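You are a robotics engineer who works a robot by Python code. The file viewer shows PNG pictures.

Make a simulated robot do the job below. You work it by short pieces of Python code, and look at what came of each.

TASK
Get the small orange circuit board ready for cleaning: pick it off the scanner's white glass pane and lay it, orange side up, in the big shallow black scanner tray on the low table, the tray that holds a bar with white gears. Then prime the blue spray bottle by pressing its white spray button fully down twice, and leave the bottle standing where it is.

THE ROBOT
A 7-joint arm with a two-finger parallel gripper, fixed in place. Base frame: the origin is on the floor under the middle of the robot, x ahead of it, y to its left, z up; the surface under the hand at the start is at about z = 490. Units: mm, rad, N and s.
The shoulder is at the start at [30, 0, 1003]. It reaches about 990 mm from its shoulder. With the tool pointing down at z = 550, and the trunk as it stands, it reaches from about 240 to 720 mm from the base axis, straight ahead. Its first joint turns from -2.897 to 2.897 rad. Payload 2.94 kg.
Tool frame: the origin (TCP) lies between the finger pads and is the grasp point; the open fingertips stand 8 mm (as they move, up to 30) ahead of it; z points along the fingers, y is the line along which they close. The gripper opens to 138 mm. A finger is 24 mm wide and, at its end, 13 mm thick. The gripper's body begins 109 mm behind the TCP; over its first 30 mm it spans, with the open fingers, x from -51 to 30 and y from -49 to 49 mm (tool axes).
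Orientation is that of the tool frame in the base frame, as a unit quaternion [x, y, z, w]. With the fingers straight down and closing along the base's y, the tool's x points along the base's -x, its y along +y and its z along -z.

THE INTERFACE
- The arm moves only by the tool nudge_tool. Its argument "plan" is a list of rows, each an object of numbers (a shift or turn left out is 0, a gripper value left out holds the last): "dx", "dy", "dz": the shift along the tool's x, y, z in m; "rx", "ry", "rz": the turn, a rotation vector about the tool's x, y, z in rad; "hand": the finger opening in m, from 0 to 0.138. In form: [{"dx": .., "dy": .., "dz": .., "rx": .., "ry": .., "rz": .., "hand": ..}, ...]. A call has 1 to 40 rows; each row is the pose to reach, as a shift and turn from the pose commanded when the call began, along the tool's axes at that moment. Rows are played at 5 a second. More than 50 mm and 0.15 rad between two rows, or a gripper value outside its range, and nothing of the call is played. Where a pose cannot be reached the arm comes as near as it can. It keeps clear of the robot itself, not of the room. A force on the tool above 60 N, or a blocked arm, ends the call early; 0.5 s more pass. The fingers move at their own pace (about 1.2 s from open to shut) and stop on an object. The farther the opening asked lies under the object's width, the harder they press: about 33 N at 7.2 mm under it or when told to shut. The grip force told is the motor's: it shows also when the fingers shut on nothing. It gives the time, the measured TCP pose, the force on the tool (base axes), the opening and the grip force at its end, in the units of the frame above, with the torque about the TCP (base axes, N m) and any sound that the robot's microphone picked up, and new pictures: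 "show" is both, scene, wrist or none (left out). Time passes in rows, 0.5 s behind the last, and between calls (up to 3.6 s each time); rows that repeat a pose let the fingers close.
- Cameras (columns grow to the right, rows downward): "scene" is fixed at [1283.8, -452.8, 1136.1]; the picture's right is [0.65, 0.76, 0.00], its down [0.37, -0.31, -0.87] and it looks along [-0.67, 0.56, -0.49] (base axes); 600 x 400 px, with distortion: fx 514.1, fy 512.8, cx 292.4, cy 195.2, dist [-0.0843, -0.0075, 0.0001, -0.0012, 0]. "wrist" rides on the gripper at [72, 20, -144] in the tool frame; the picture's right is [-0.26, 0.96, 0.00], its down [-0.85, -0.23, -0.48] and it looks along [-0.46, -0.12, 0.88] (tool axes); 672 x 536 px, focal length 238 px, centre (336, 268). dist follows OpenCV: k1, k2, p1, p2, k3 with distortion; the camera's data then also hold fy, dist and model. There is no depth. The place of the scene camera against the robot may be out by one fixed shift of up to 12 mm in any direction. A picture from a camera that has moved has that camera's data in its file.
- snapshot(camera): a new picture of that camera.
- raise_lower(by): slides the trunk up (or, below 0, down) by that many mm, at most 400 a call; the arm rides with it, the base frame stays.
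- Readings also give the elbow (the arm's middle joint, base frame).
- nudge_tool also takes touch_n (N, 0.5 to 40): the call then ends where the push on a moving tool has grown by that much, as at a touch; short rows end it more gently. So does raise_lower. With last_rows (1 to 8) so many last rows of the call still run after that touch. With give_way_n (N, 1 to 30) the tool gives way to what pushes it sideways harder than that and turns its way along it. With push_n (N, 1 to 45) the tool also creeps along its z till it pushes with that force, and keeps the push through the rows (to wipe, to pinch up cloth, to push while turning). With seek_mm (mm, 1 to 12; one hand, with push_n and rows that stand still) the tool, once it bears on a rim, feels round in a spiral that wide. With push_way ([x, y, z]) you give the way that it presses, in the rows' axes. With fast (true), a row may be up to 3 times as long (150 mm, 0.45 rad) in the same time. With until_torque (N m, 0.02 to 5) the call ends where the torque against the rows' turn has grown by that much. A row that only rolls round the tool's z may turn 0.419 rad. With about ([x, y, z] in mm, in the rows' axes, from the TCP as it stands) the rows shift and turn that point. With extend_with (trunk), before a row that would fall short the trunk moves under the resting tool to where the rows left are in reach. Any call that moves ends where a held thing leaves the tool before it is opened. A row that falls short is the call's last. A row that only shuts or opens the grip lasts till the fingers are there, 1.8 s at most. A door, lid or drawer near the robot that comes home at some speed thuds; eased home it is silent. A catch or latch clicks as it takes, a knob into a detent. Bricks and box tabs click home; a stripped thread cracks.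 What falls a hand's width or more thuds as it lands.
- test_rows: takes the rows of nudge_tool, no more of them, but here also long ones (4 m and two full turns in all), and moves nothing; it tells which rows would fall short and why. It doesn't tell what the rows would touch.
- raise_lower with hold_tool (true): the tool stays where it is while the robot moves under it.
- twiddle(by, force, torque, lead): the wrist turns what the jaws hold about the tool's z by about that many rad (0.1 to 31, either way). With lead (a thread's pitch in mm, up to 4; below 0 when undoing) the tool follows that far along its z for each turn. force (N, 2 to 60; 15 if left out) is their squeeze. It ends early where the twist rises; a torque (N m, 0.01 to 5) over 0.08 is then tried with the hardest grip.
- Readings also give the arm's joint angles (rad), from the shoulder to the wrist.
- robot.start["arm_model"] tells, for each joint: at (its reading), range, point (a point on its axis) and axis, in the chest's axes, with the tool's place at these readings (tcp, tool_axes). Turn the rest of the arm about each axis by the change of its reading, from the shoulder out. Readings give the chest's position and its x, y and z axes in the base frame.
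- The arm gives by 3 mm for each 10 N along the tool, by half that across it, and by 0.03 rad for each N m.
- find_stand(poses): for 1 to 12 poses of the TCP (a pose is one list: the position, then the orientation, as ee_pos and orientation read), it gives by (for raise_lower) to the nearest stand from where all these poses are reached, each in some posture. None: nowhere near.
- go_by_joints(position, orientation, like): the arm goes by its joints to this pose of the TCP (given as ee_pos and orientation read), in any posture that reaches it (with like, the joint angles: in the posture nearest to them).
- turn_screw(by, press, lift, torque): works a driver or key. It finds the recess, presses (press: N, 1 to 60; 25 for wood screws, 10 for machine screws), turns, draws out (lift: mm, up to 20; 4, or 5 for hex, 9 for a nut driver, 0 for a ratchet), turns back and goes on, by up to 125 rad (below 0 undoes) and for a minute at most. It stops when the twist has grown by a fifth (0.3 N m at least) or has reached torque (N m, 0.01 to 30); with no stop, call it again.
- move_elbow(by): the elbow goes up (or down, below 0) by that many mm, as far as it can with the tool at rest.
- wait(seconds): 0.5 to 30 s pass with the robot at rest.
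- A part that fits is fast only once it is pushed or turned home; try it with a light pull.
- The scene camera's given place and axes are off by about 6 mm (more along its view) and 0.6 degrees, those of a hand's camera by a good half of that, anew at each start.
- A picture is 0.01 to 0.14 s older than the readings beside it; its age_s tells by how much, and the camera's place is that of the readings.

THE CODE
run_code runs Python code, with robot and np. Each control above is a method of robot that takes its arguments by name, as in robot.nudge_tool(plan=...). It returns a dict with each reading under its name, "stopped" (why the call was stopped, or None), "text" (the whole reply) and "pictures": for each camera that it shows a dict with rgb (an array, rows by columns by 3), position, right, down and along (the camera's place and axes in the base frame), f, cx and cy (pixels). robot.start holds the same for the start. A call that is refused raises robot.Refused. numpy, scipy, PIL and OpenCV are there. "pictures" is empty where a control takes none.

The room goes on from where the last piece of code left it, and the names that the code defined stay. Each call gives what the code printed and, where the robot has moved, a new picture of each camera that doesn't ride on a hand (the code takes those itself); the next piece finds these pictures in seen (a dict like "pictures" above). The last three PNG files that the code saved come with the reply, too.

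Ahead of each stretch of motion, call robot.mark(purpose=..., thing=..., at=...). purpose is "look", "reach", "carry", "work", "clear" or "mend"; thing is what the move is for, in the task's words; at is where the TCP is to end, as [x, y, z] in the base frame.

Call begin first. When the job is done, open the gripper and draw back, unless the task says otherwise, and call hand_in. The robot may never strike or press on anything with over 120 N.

Request:
begin()

```text
The code runs in /workdir/runs/start0.
t: 0.0
ee_pos: [499.8, 105.6, 824.5]
orientation: [-0.001, 1.0, 0.0, 0.0]
wrist_force: [-0.3, -0.4, -0.2]
wrist_torque: [-0.03, -0.01, 0.01]
grip_width: 138.1
grasp_force: 0.1
joint angles: [-0.173, 0.487, 0.061, 1.817, -0.038, 0.84, 0.253]
elbow: [225.0, 34.4, 1308.2]
trunk travel left (down, up): [-223.0, 231.0]
chest position: [-0.5, -0.5, 1002.5]
chest axes: [[1.0, -0.0004, 0.0], [0.0004, 1.0, 0.0], [0.0, 0.0, 1.0]]
at 0 s; pictures: scene
```

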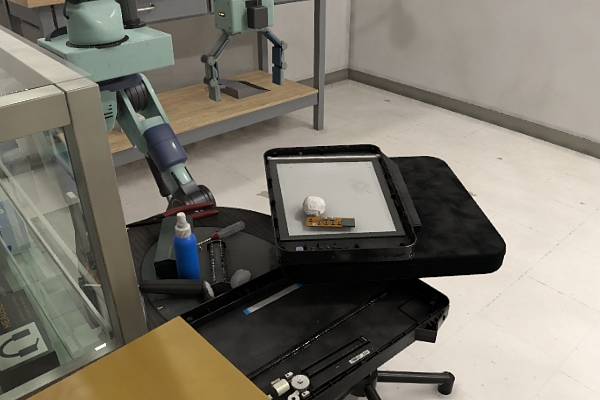

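```python
from PIL import Image
import cv2
print(robot.start.keys())
print(robot.start['arm_model'])
s=robot.snapshot(camera='scene'); w=robot.snapshot(camera='wrist')
print(s.keys(), s['text'])
S=s['pictures']['scene']; W0=w['pictures']['wrist']
for p in (S,W0):
    print({k:v for k,v in p.items() if k!='rgb'})
Image.fromarray(S['rgb']).resize((1800,1200),Image.LANCZOS).save('s.png')
Image.fromarray(W0['rgb']).resize((1344,1072),Image.LANCZOS).save('w.png')
```

```text
dict_keys(['stopped', 'text', 't', 'ee_pos', 'orientation', 'wrist_force', 'wrist_torque', 'grip_width', 'grasp_force', 'joint angles', 'elbow', 'trunk travel left (down, up)', 'chest position', 'chest axes', 'pictures', 'arm_model'])
{'at': [-0.17226, 0.48677, 0.06126, 1.81602, -0.0384, 0.83985, 0.25237], 'range': [[-2.86234, 2.86234], [-1.46608, 2.05949], [-2.56563, 2.56563], [0.03491, 2.56563], [-2.86234, 2.86234], [-2.00713, 2.00713], [-3.00197, 3.00197]], 'point': [[30.0, 0.0, -140.0], [30.0, 0.0, 0.0], [79.8, 8.7, 95.5], [225.3, 36.1, 302.2], [328.5, 61.3, 252.9], [500.1, 105.5, 94.0], [500.1, 105.5, 24.0]], 'axis': [[0.0, 0.0, -1.0], [-0.1713, 0.9852, 0.0], [0.4608, 0.0801, 0.8839], [-0.2244, 0.9741, 0.0287], [0.7211, 0.1857, -0.6675], [-0.2494, 0.9684, 0.0], [0.0, 0.0001, -1.0]], 'slides': [False, False, False, False, False, False, False], 'tcp': [500.1, 105.5, -178.0], 'tool_axes': [[-1.0, 0.0004, 0.0], [0.0004, 1.0, 0.0001], [0.0, 0.0001, -1.0]]}
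dict_keys(['stopped', 'text', 'taken', 'pictures']) taken
{'position': array([1283.8, -452.8, 1136.1]), 'right': array([0.6458, 0.7635, 0.    ]), 'down': array([ 0.3709, -0.3137, -0.8741]), 'along': array([-0.6674,  0.5645, -0.4858]), 'f': 514.1, 'cx': 292.4, 'cy': 195.2, 'fy': 512.8, 'dist': array([-0.0843, -0.0075,  0.0001, -0.0012,  0.    ]), 'model': 'radial', 'age_s': 0.086}
{'position': array([426.9, 125.1, 969.6]), 'right': array([ 2.621e-01,  9.651e-01, -4.000e-04]), 'down': array([ 0.8488, -0.2303,  0.476 ]), 'along': array([ 0.4592, -0.1251, -0.8795]), 'f': 237.7, 'cx': 336.0, 'cy': 268.0, 'age_s': 0.041}
at 0 s; pictures: s.png, w.png
```

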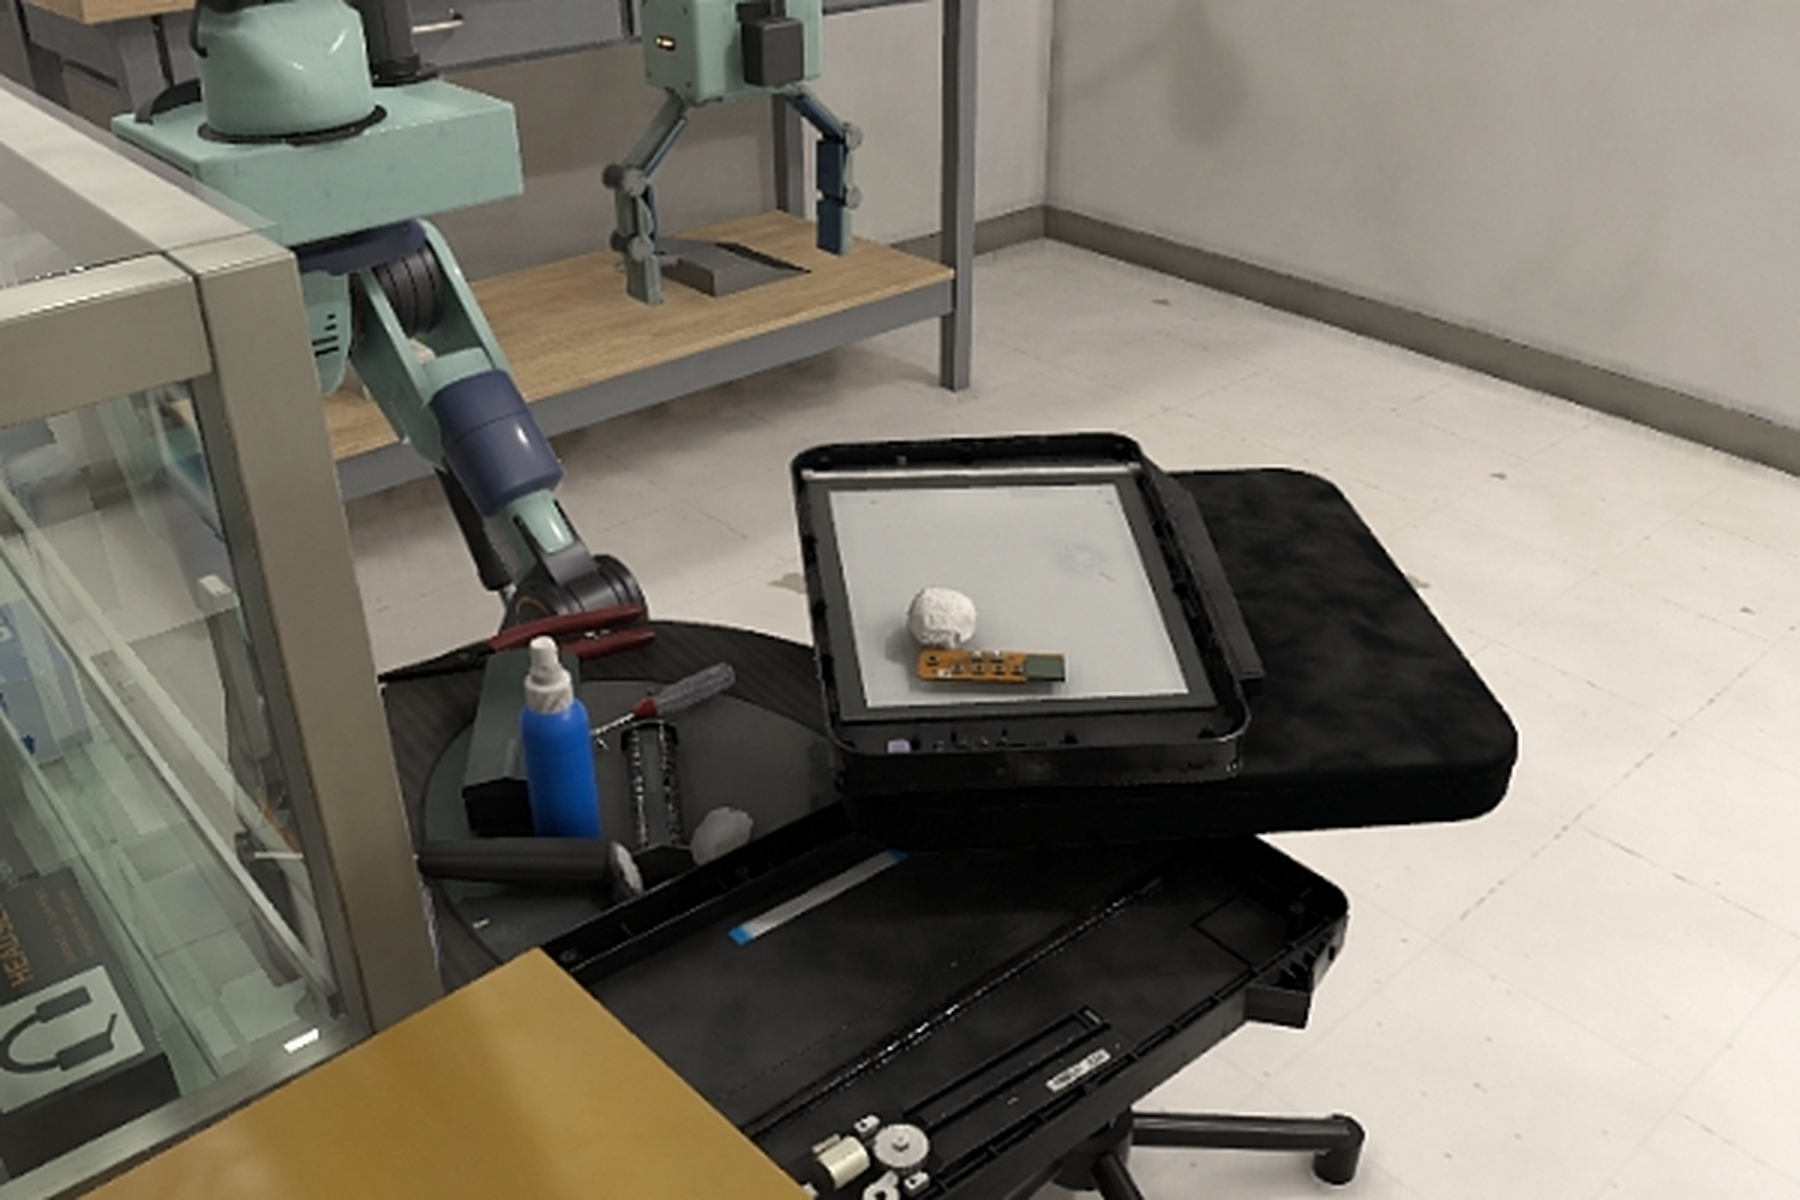

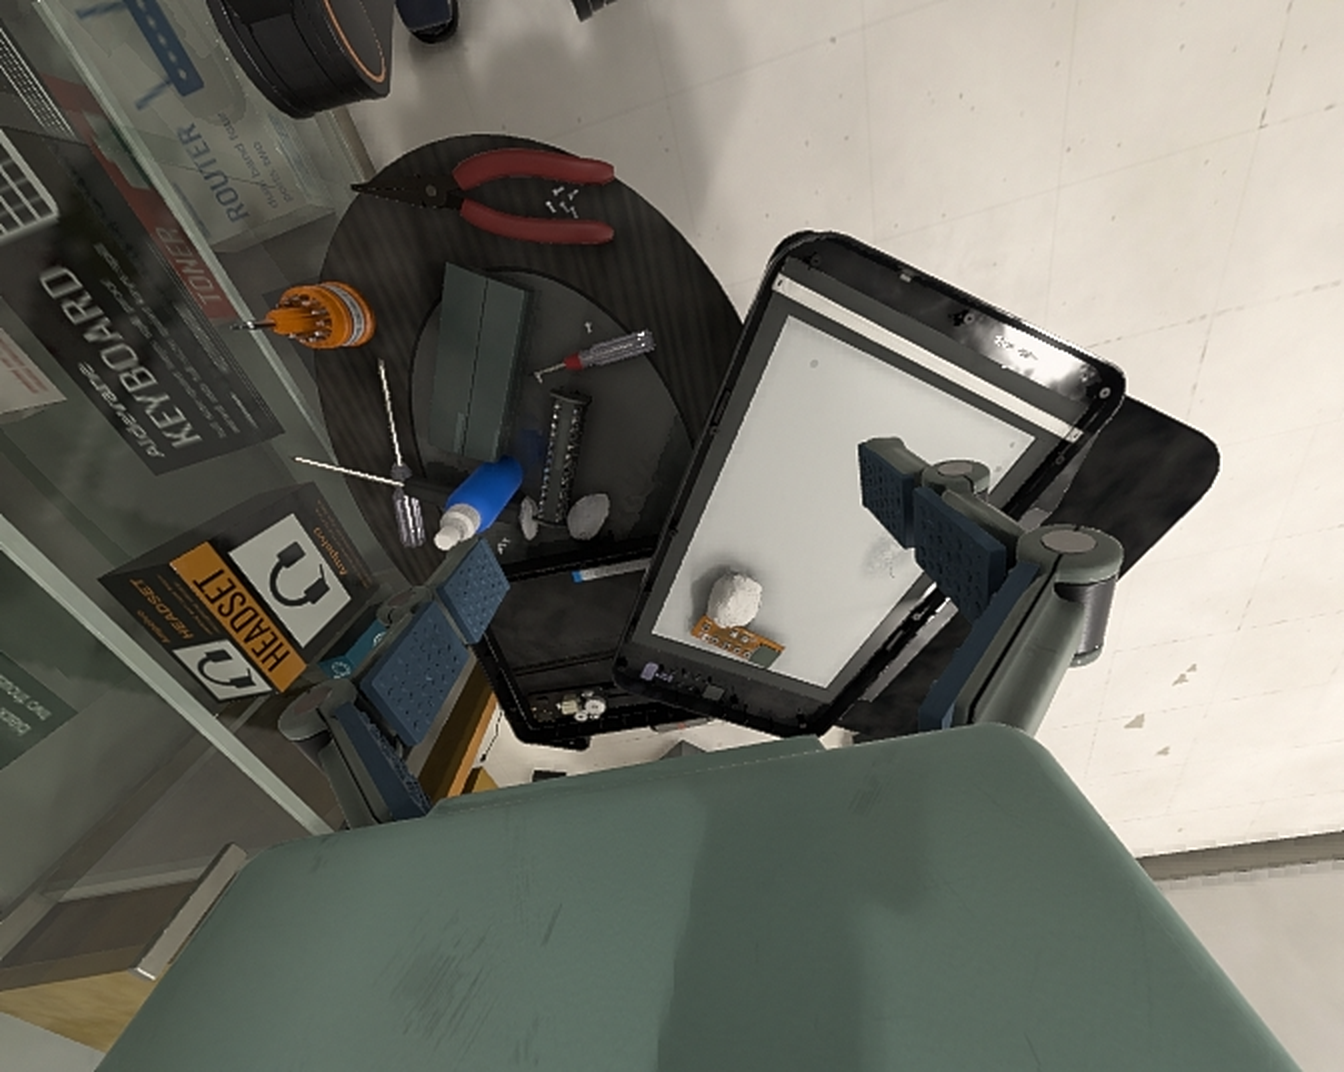

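```python
from scipy.spatial.transform import Rotation as Rot
from PIL import ImageDraw
def crop(P,x0,y0,x1,y1,k,name,gam=1.0,grid=10):
    a=P['rgb'][y0:y1,x0:x1].astype(float)/255
    a=(a**gam*255).astype(np.uint8)
    im=Image.fromarray(a).resize(((x1-x0)*k,(y1-y0)*k),Image.BICUBIC)
    d=ImageDraw.Draw(im)
    for x in range((x0//grid+1)*grid,x1,grid):
        X=(x-x0+.5)*k; d.line([X,0,X,8],fill=(255,255,0)); d.text((X+2,8),str(x),fill=(255,255,0))
    for y in range((y0//grid+1)*grid,y1,grid):
        Y=(y-y0+.5)*k; d.line([0,Y,8,Y],fill=(255,255,0)); d.text((10,Y-5),str(y),fill=(255,255,0))
    im.save(name); return im
def ray(P,u,v):
    fy=P.get('fy',P['f'])
    if 'dist' in P:
        K=np.array([[P['f'],0,P['cx']],[0,fy,P['cy']],[0,0,1]])
        x,y=cv2.undistortPoints(np.array([[[u,v]]],float),K,np.array(P['dist']))[0,0]
    else: x,y=(u-P['cx'])/P['f'],(v-P['cy'])/fy
    d=x*np.array(P['right'])+y*np.array(P['down'])+np.array(P['along'])
    return np.array(P['position'],float),d/np.linalg.norm(d)
def proj(P,X):
    q=np.array(X,float)-P['position']
    z=q@P['along'];x=q@P['right']/z;y=q@P['down']/z
    if 'dist' in P:
        k1,k2,p1,p2,k3=P['dist'];r=x*x+y*y;c=1+k1*r+k2*r*r+k3*r**3
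        x,y=x*c+2*p1*x*y+p2*(r+2*x*x),y*c+p1*(r+2*y*y)+2*p2*x*y
    return np.array([P['cx']+P['f']*x,P['cy']+P.get('fy',P['f'])*y])
def onz(P,u,v,z):
    o,d=ray(P,u,v);return o+d*(z-o[2])/d[2]
def tri(*obs):
    A=np.zeros((3,3));b=np.zeros(3);rs=[]
    for P,u,v in obs:
        o,d=ray(P,u,v);M=np.eye(3)-np.outer(d,d);A+=M;b+=M@o;rs.append((o,M))
    X=np.linalg.solve(A,b)
    return X.round(1),[round(float(np.linalg.norm(M@(X-o))),1) for o,M in rs]
crop(S,270,180,410,270,10,'a.png')
crop(W0,300,260,440,370,10,'b.png')
crop(S,130,190,460,400,5,'c.png',0.5,20)
```

```text
at 0 s; pictures: a.png, b.png, c.png
```

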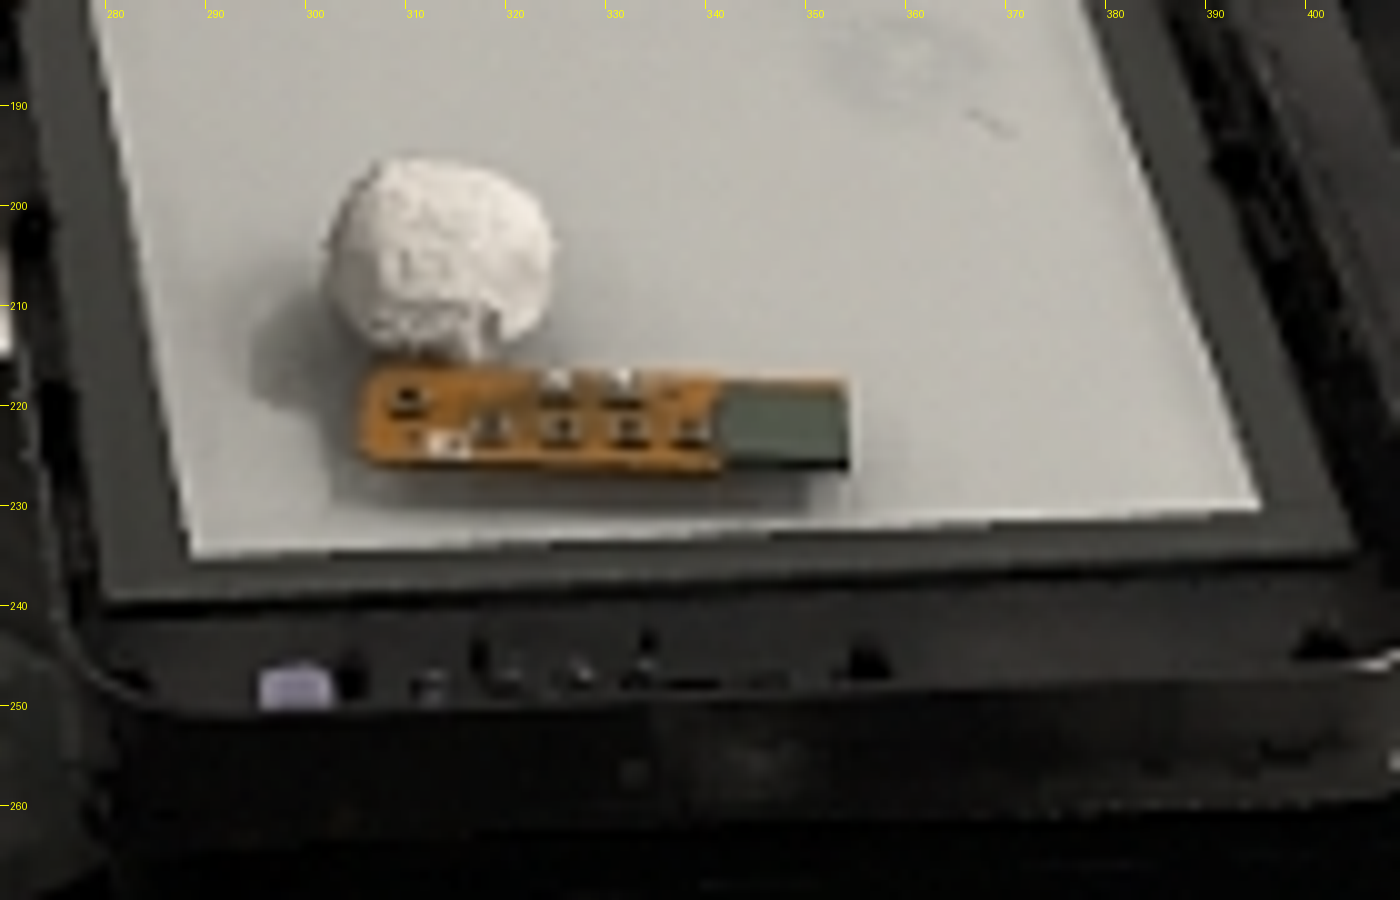

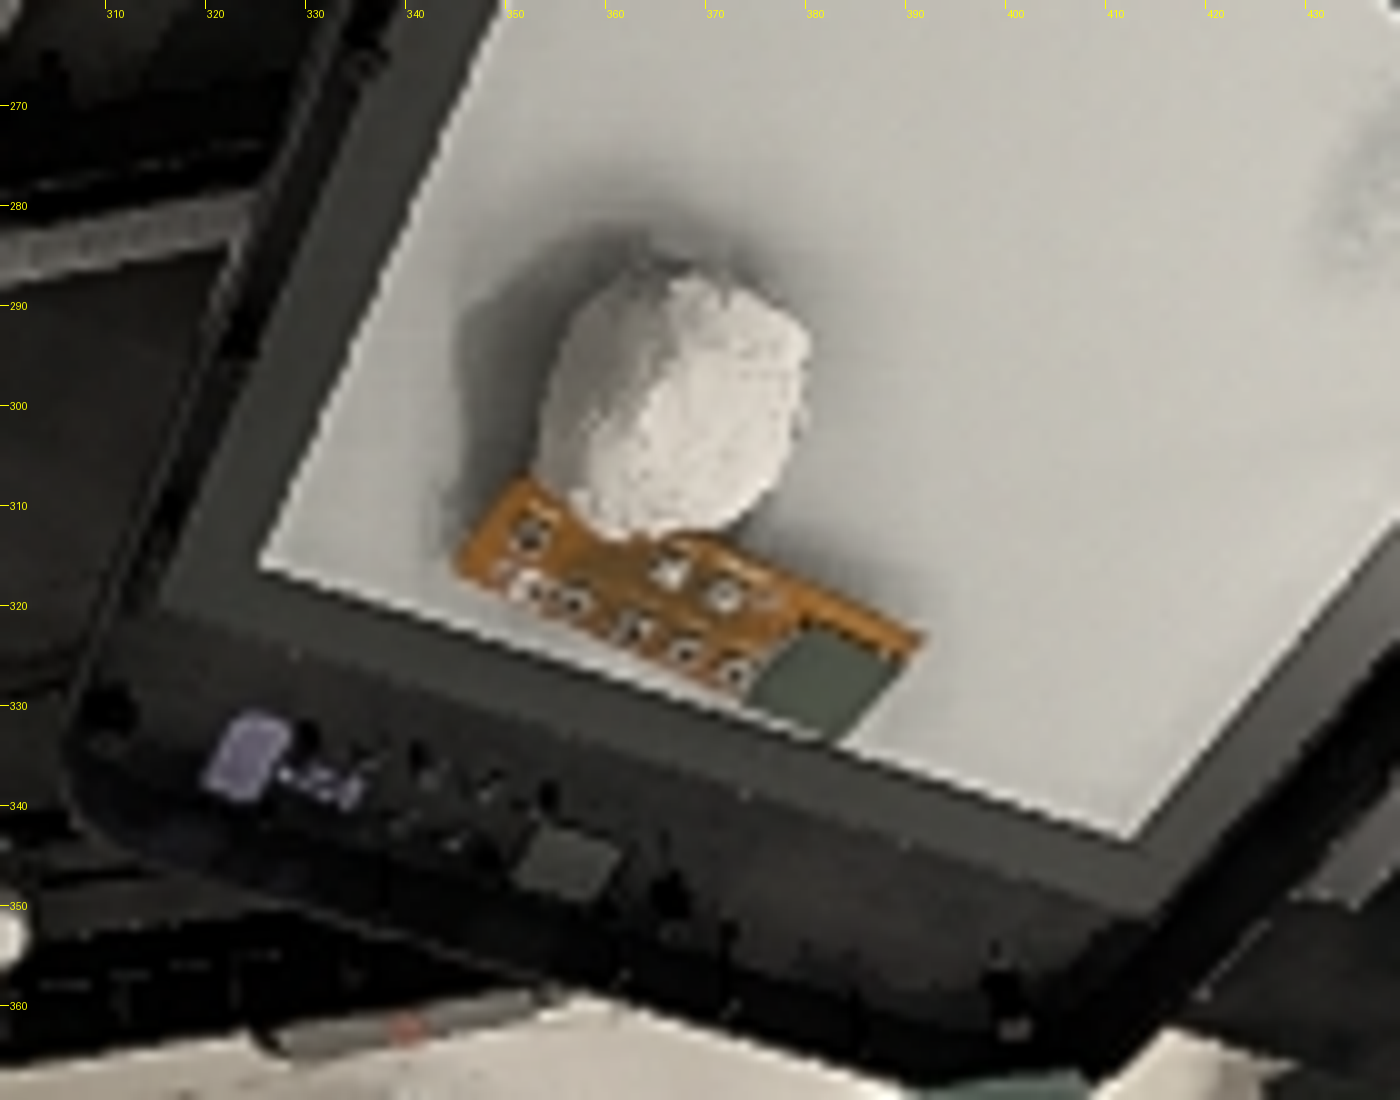

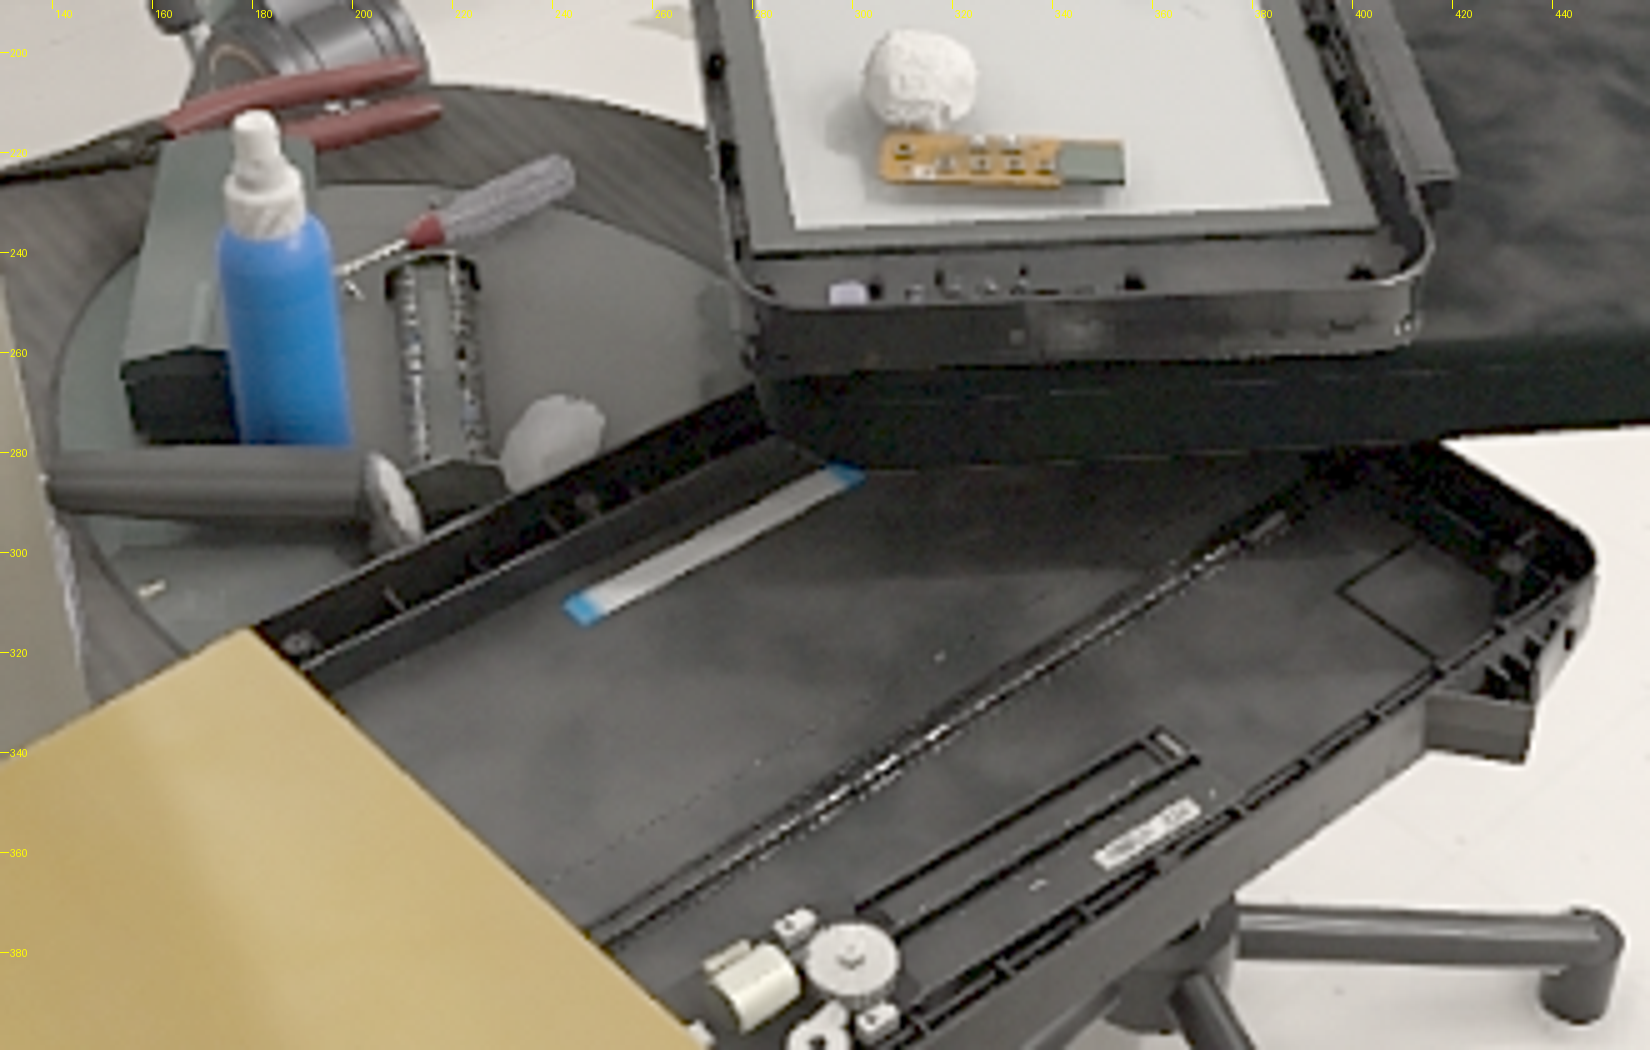

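```python
pts={
'paneFL':((288.6,235.2),(325.5,316.2)),
'paneFR':((395.5,230.2),(412.3,343.5)),
'paneBL':((276.7,163),(394.5,157.5)),
'paneBR':((371.3,161.3),(517,219.5)),
'btn1':((310.3,219.0),(352.6,313.2)),
'btn_a':((318.8,222),(356.8,319.9)),
'btn_b':((325.8,222.1),(362.6,322.4)),
'btn_c':((332.3,222.2),(368,324.6)),
'btn_d':((338.5,222.3),(373.1,326.8)),
'cFL':((305.3,225.7),(344.5,316.5)),
'cBL':((306,216.2),(351.8,306.5)),
'cBR':((354,217.4),(392.3,323)),
'lcdFR':((354.4,225.2),(383.3,333.7)),
'wad':((313.3,205),(367,299.5)),
'bottle top':((180.7,213.5),(221,271)),
'ribbon':((246,311),(288.5,288)),
'gear':((300,381),(297.5,353)),
}
for k,(a,b) in pts.items(): print(k,*tri((S,*a),(W0,*b)))
crop(W0,190,200,340,390,7,'b.png',0.5)
crop(S,150,200,230,300,12,'a.png',0.8)
```

```text
paneFL [696.3  33.4 630.5] [1.5, 1.5]
paneFR [811.1 182.3 631.3] [6.6, 6.6]
paneBL [466.1 191.6 640.2] [1.0, 1.0]
paneBR [596.3 355.6 637.3] [6.3, 6.3]
btn1 [694.2  85.1 642. ] [2.8, 2.8]
btn_a [711.7  89.3 641.8] [3.5, 3.5]
btn_b [720.3  98.3 641.9] [3.7, 3.7]
btn_c [728.1 106.7 641.8] [3.9, 3.9]
btn_d [735.8 114.7 641.8] [4.1, 4.1]
cFL [700.5  68.4 637.8] [2.1, 2.1]
cBL [680.4  87.  640.9] [2.7, 2.7]
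cBR [739.5 150.6 639. ] [4.9, 4.9]
lcdFR [759.8 130.3 640.2] [4.9, 4.9]
wad [667.8 115.9 648.1] [3.2, 3.2]
bottle top [548.8 -91.8 655.8] [3.2, 3.2]
ribbon [691.7 -61.6 504.9] [0.1, 0.1]
gear [ 884.4 -103.2  520.8] [2.5, 2.5]
at 0 s; pictures: b.png, a.png
```

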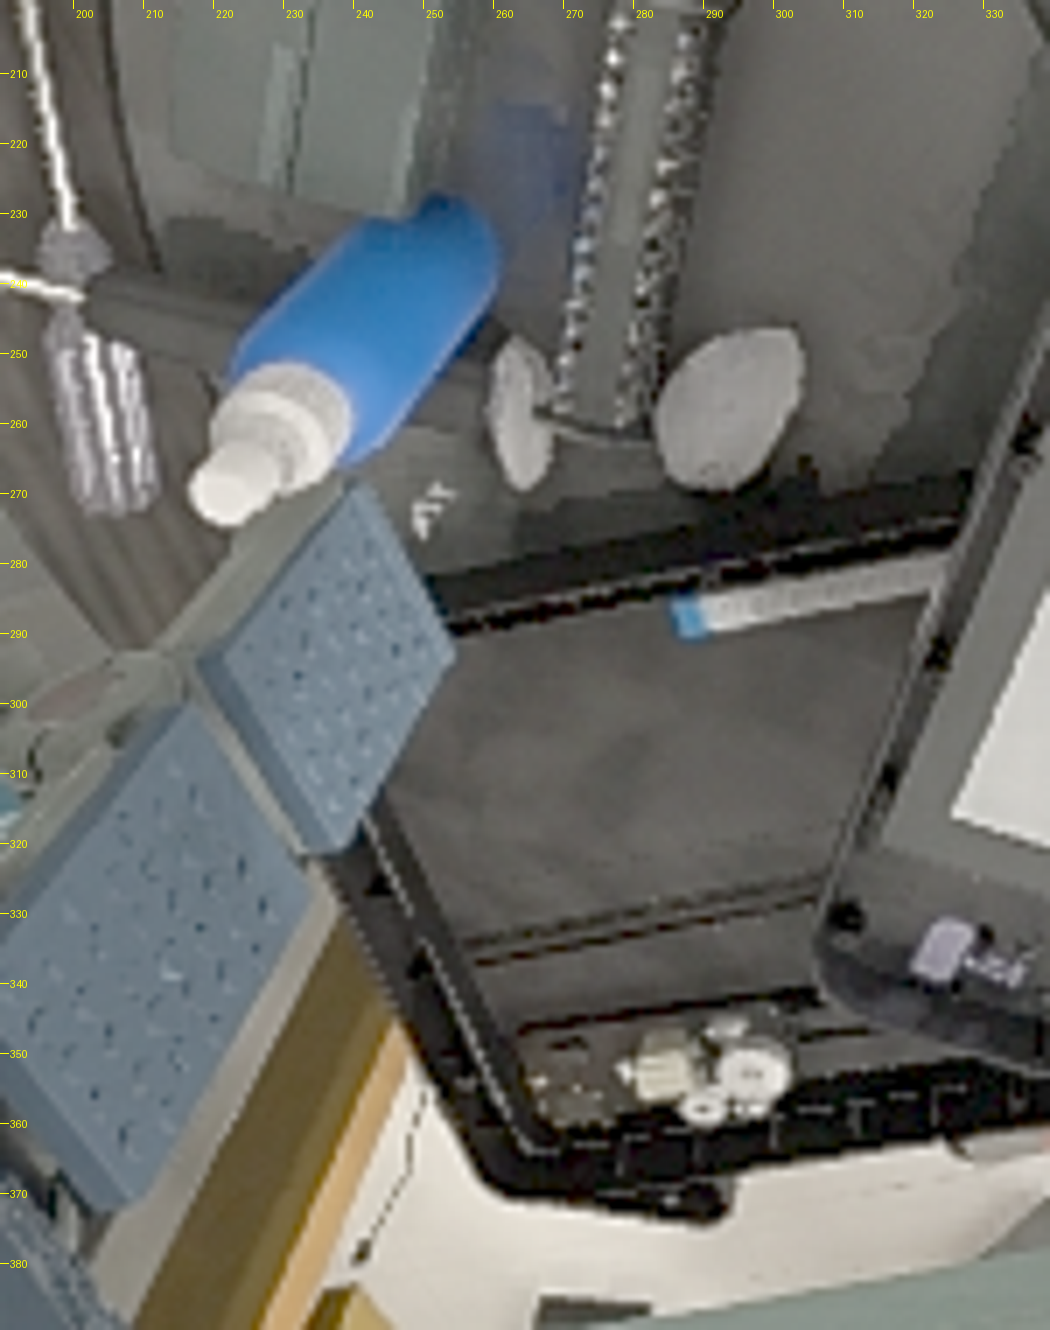

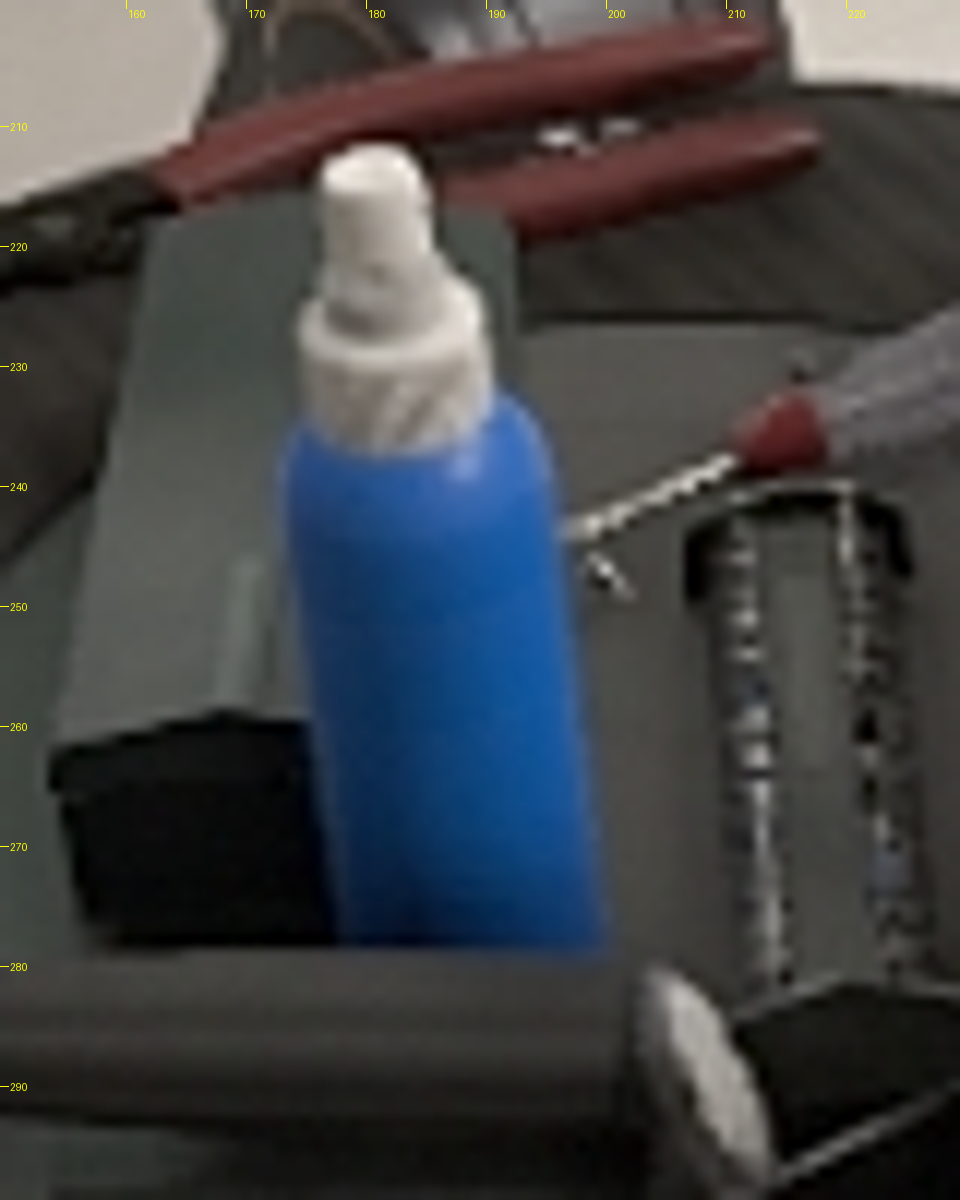

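```python
R0=Rot.from_quat([0,1,0,0])
def Ryaw(deg): return Rot.from_euler('z',deg,degrees=True)*R0
def pose(p,deg): return list(map(float,p))+list(map(float,Ryaw(deg).as_quat()))
for ps in ([pose((727,116,640),47)],[pose((727,116,640),47),pose((727,116,740),47),pose((750,-100,740),47),pose((750,-100,505),47),pose((549,-92,650),0)],
  [pose((727,116,640),47),pose((727,116,740),47),pose((750,-100,740),0),pose((750,-100,505),0),pose((549,-92,650),0)],
  [pose((770,-100,720),47),pose((770,-100,505),47)]):
    print(robot.find_stand(poses=ps)['text'])
im=Image.fromarray((255*(W0['rgb']/255.)**0.6).astype(np.uint8)).resize((2016,1608),Image.BICUBIC);d=ImageDraw.Draw(im)
for (u,v) in [(179.5,315.5),(98,84)]:
  for z in range(500,1050,50):
    X=onz(S,u,v,z);q=proj(W0,X);print(z,X.round(),q.round())
    d.ellipse([q[0]*3-3,q[1]*3-3,q[0]*3+3,q[1]*3+3],fill='red');d.text((q[0]*3+5,q[1]*3),str(z),fill='yellow')
im.save('a.png')
```

```text
by: None
by: None
by: None
by: None
500 [ 620. -158.  500.] [238. 270.]
550 [ 672. -181.  550.] [230. 304.]
600 [ 724. -204.  600.] [223. 340.]
650 [ 777. -227.  650.] [215. 379.]
700 [ 829. -250.  700.] [206. 420.]
750 [ 881. -274.  750.] [196. 464.]
800 [ 933. -297.  800.] [186. 512.]
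850 [ 985. -320.  850.] [175. 564.]
900 [1037. -343.  900.] [163. 620.]
950 [1090. -366.  950.] [149. 682.]
1000 [1142. -390. 1000.] [135. 749.]
500 [-880.  286.  500.] [ 551. 1840.]
550 [-710.  228.  550.] [ 621. 1972.]
600 [-540.  170.  600.] [ 738. 2192.]
650 [-370.  112.  650.] [ 971. 2632.]
700 [-200.   54.  700.] [1668. 3946.]
750 [-29.  -4. 750.] [283389. 535057.]
800 [141. -63. 800.] [-1142. -1351.]
850 [ 311. -121.  850.] [-434.  -17.]
900 [ 481. -179.  900.] [-199.  426.]
950 [ 651. -237.  950.] [-82. 648.]
1000 [ 821. -295. 1000.] [-11. 780.]
at 0 s; pictures: scene
```

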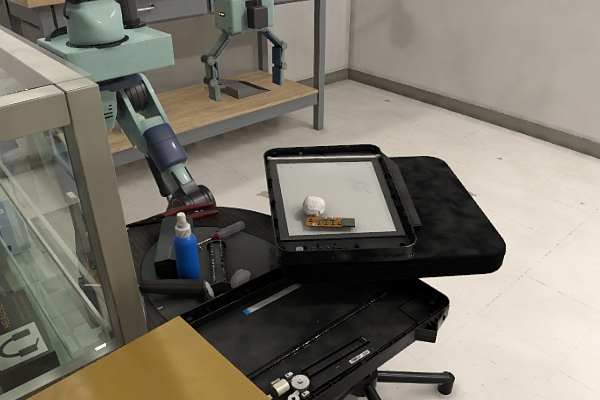

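View /workdir/runs/start0/a.png

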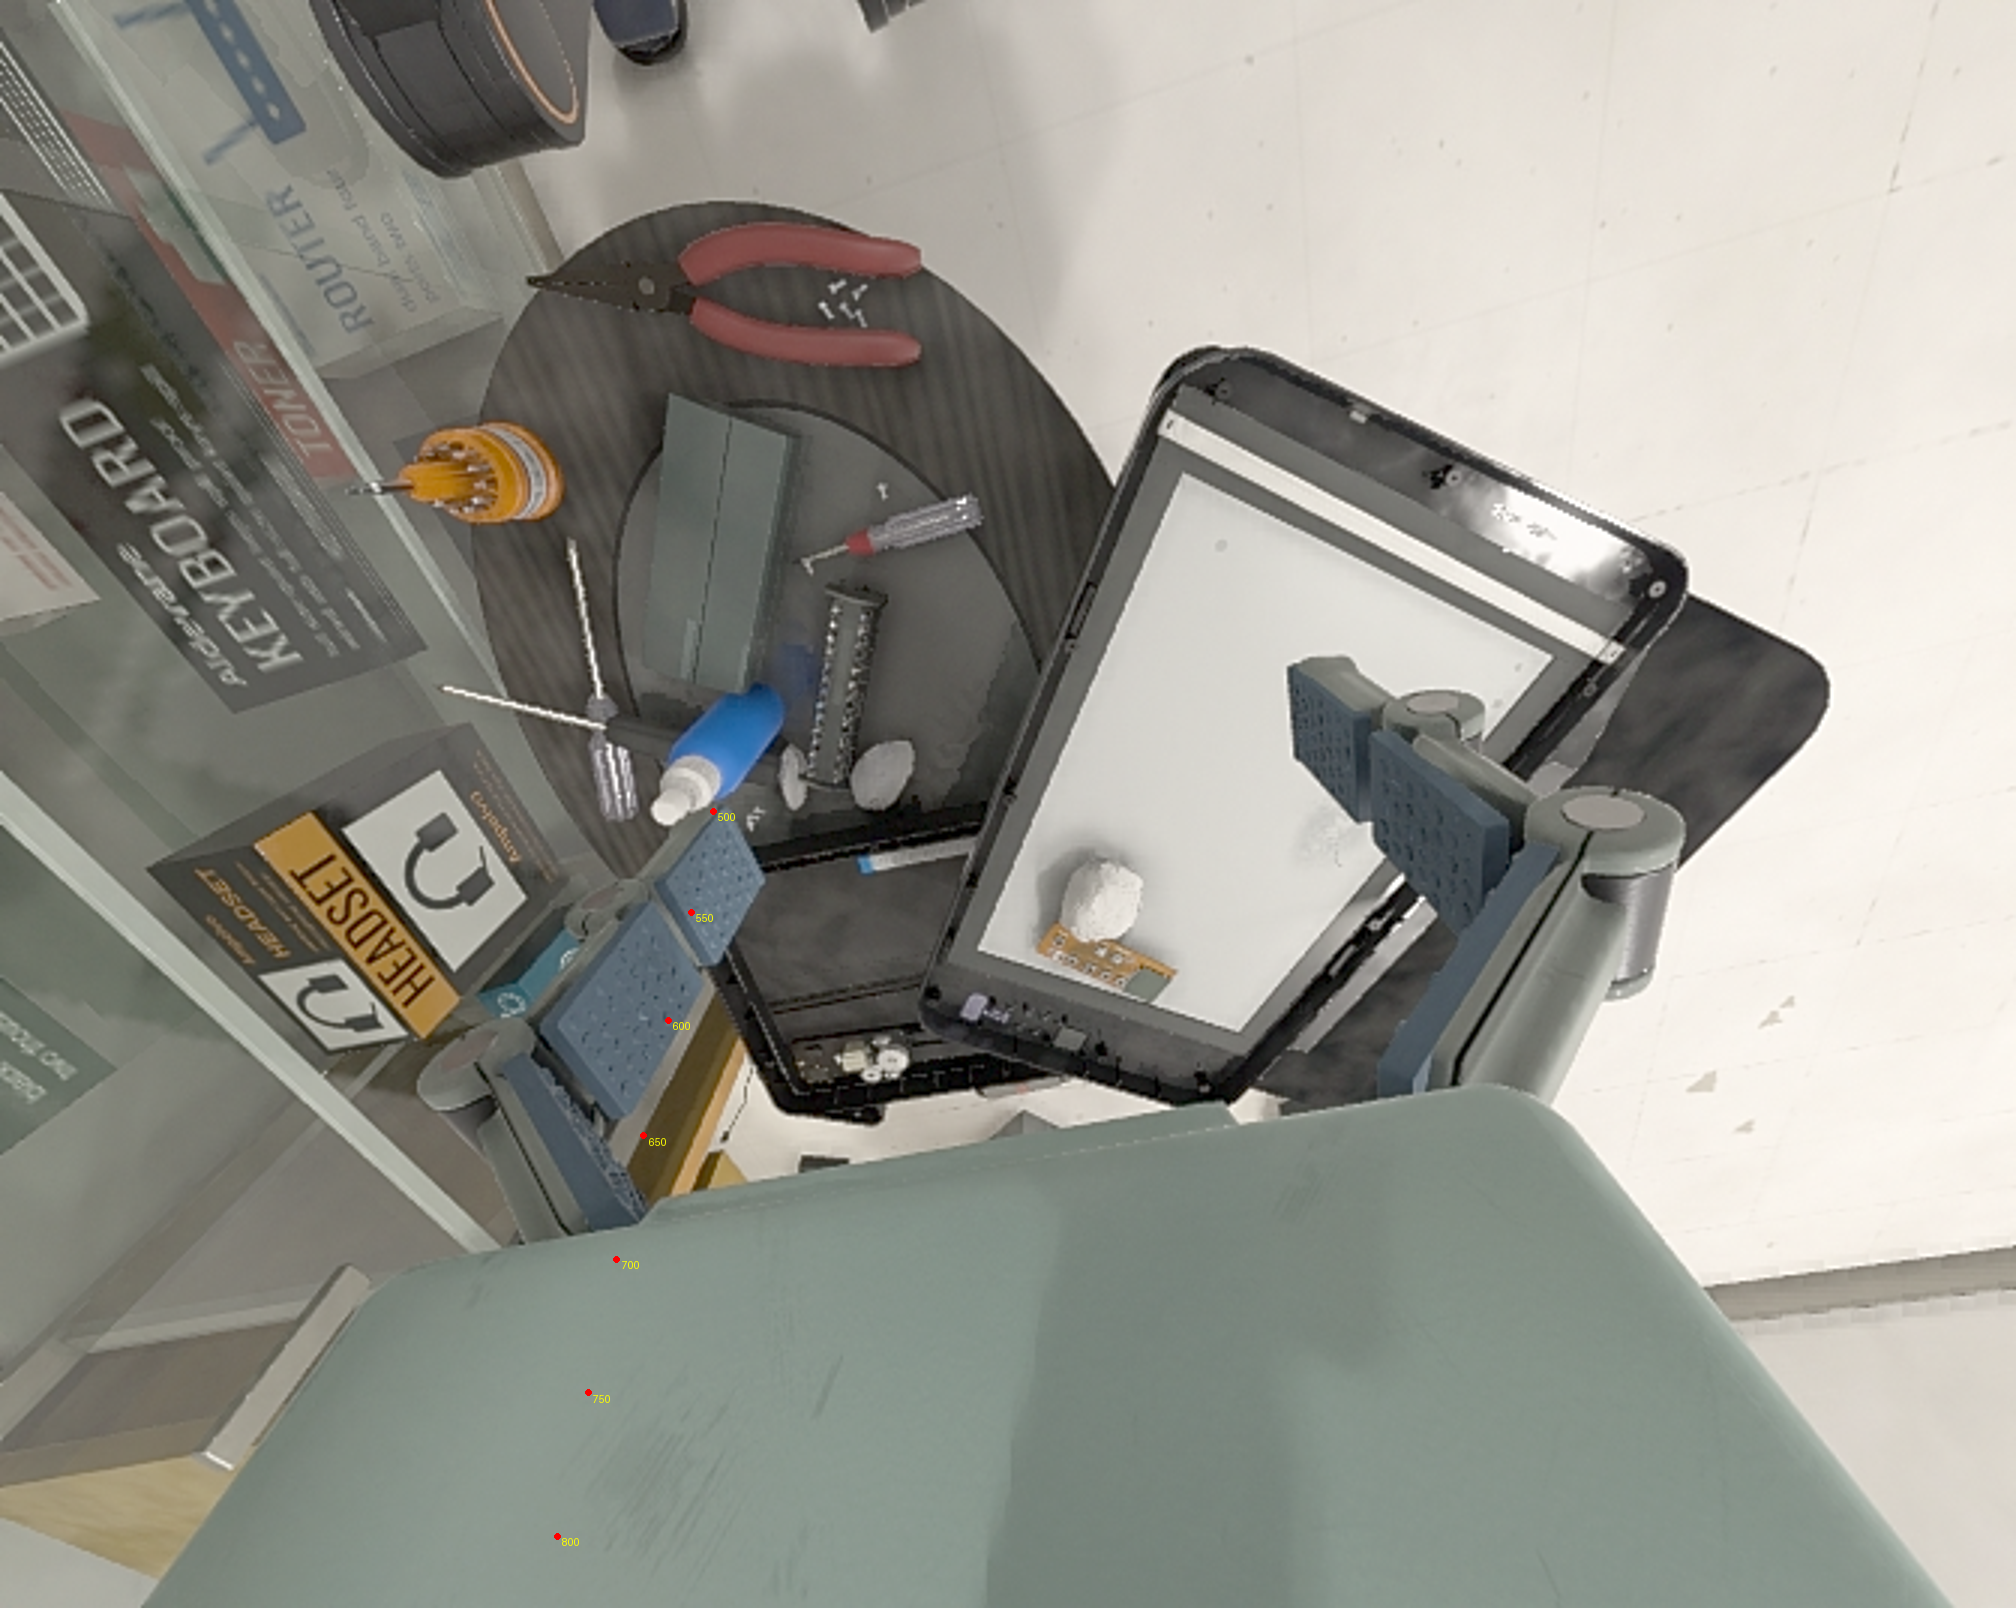

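```python
def Rt(yaw,lean=0,roll=0):
    # lean>0: fingers point outward along yaw direction
    return Rot.from_euler('z',yaw,degrees=True)*Rot.from_euler('y',-lean,degrees=True)*Rot.from_euler('x',roll,degrees=True)*R0
def pose(p,R): return list(map(float,p))+list(map(float,R.as_quat()))
print(Rt(47,15).as_matrix().round(2))
for lean in (5,8,10,12,15,20):
    print(lean,'pick',robot.find_stand(poses=[pose((727,116,645),Rt(47,lean)),pose((720,110,740),Rt(47,lean))])['text'],
      [ (yaw,robot.find_stand(poses=[pose((750,-90,515),Rt(yaw,lean)),pose((740,-90,720),Rt(yaw,lean))])['text']) for yaw in (0,25,47)])
def top(P,z,x0,x1,y0,y1,k,name,gam=0.6,step=50):
    xs=np.arange(x0,x1,1/k);ys=np.arange(y0,y1,1/k)
    X,Y=np.meshgrid(xs,ys,indexing='ij');G=np.stack([X,Y,np.full_like(X,z)],-1)
    u,v=proj(P,G)
    a=cv2.remap(P['rgb'],u.astype(np.float32),v.astype(np.float32),cv2.INTER_CUBIC)
    im=Image.fromarray((255*(a/255.)**gam).astype(np.uint8));d=ImageDraw.Draw(im,'RGBA')
    for x in range(-(-x0//step)*step,x1,step): d.line([0,(x-x0)*k,im.width,(x-x0)*k],fill=(255,255,0,70));d.text((2,(x-x0)*k),'x%d'%x,fill='yellow')
    for y in range(-(-y0//step)*step,y1,step): d.line([(y-y0)*k,0,(y-y0)*k,im.height],fill=(255,255,0,70));d.text(((y-y0)*k,2),'y%d'%y,fill='yellow')
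    im.save(name);return im
top(S,503,550,1000,-300,300,2,'b.png',0.5);top(W0,503,550,1000,-300,300,2,'c.png',0.5)
```

```text
[[-0.66 -0.73  0.18]
 [-0.71  0.68  0.19]
 [-0.26  0.   -0.97]]
5 pick by: None [(0, 'by: None'), (25, 'by: None'), (47, 'by: None')]
8 pick by: None [(0, 'by: None'), (25, 'by: None'), (47, 'by: None')]
10 pick by: 0.0 [(0, 'by: None'), (25, 'by: None'), (47, 'by: None')]
12 pick by: 0.0 [(0, 'by: None'), (25, 'by: None'), (47, 'by: None')]
15 pick by: 0.0 [(0, 'by: -100.0'), (25, 'by: None'), (47, 'by: None')]
20 pick by: 0.0 [(0, 'by: -100.0'), (25, 'by: -100.0'), (47, 'by: None')]
at 0 s; pictures: scene, b.png, c.png
```

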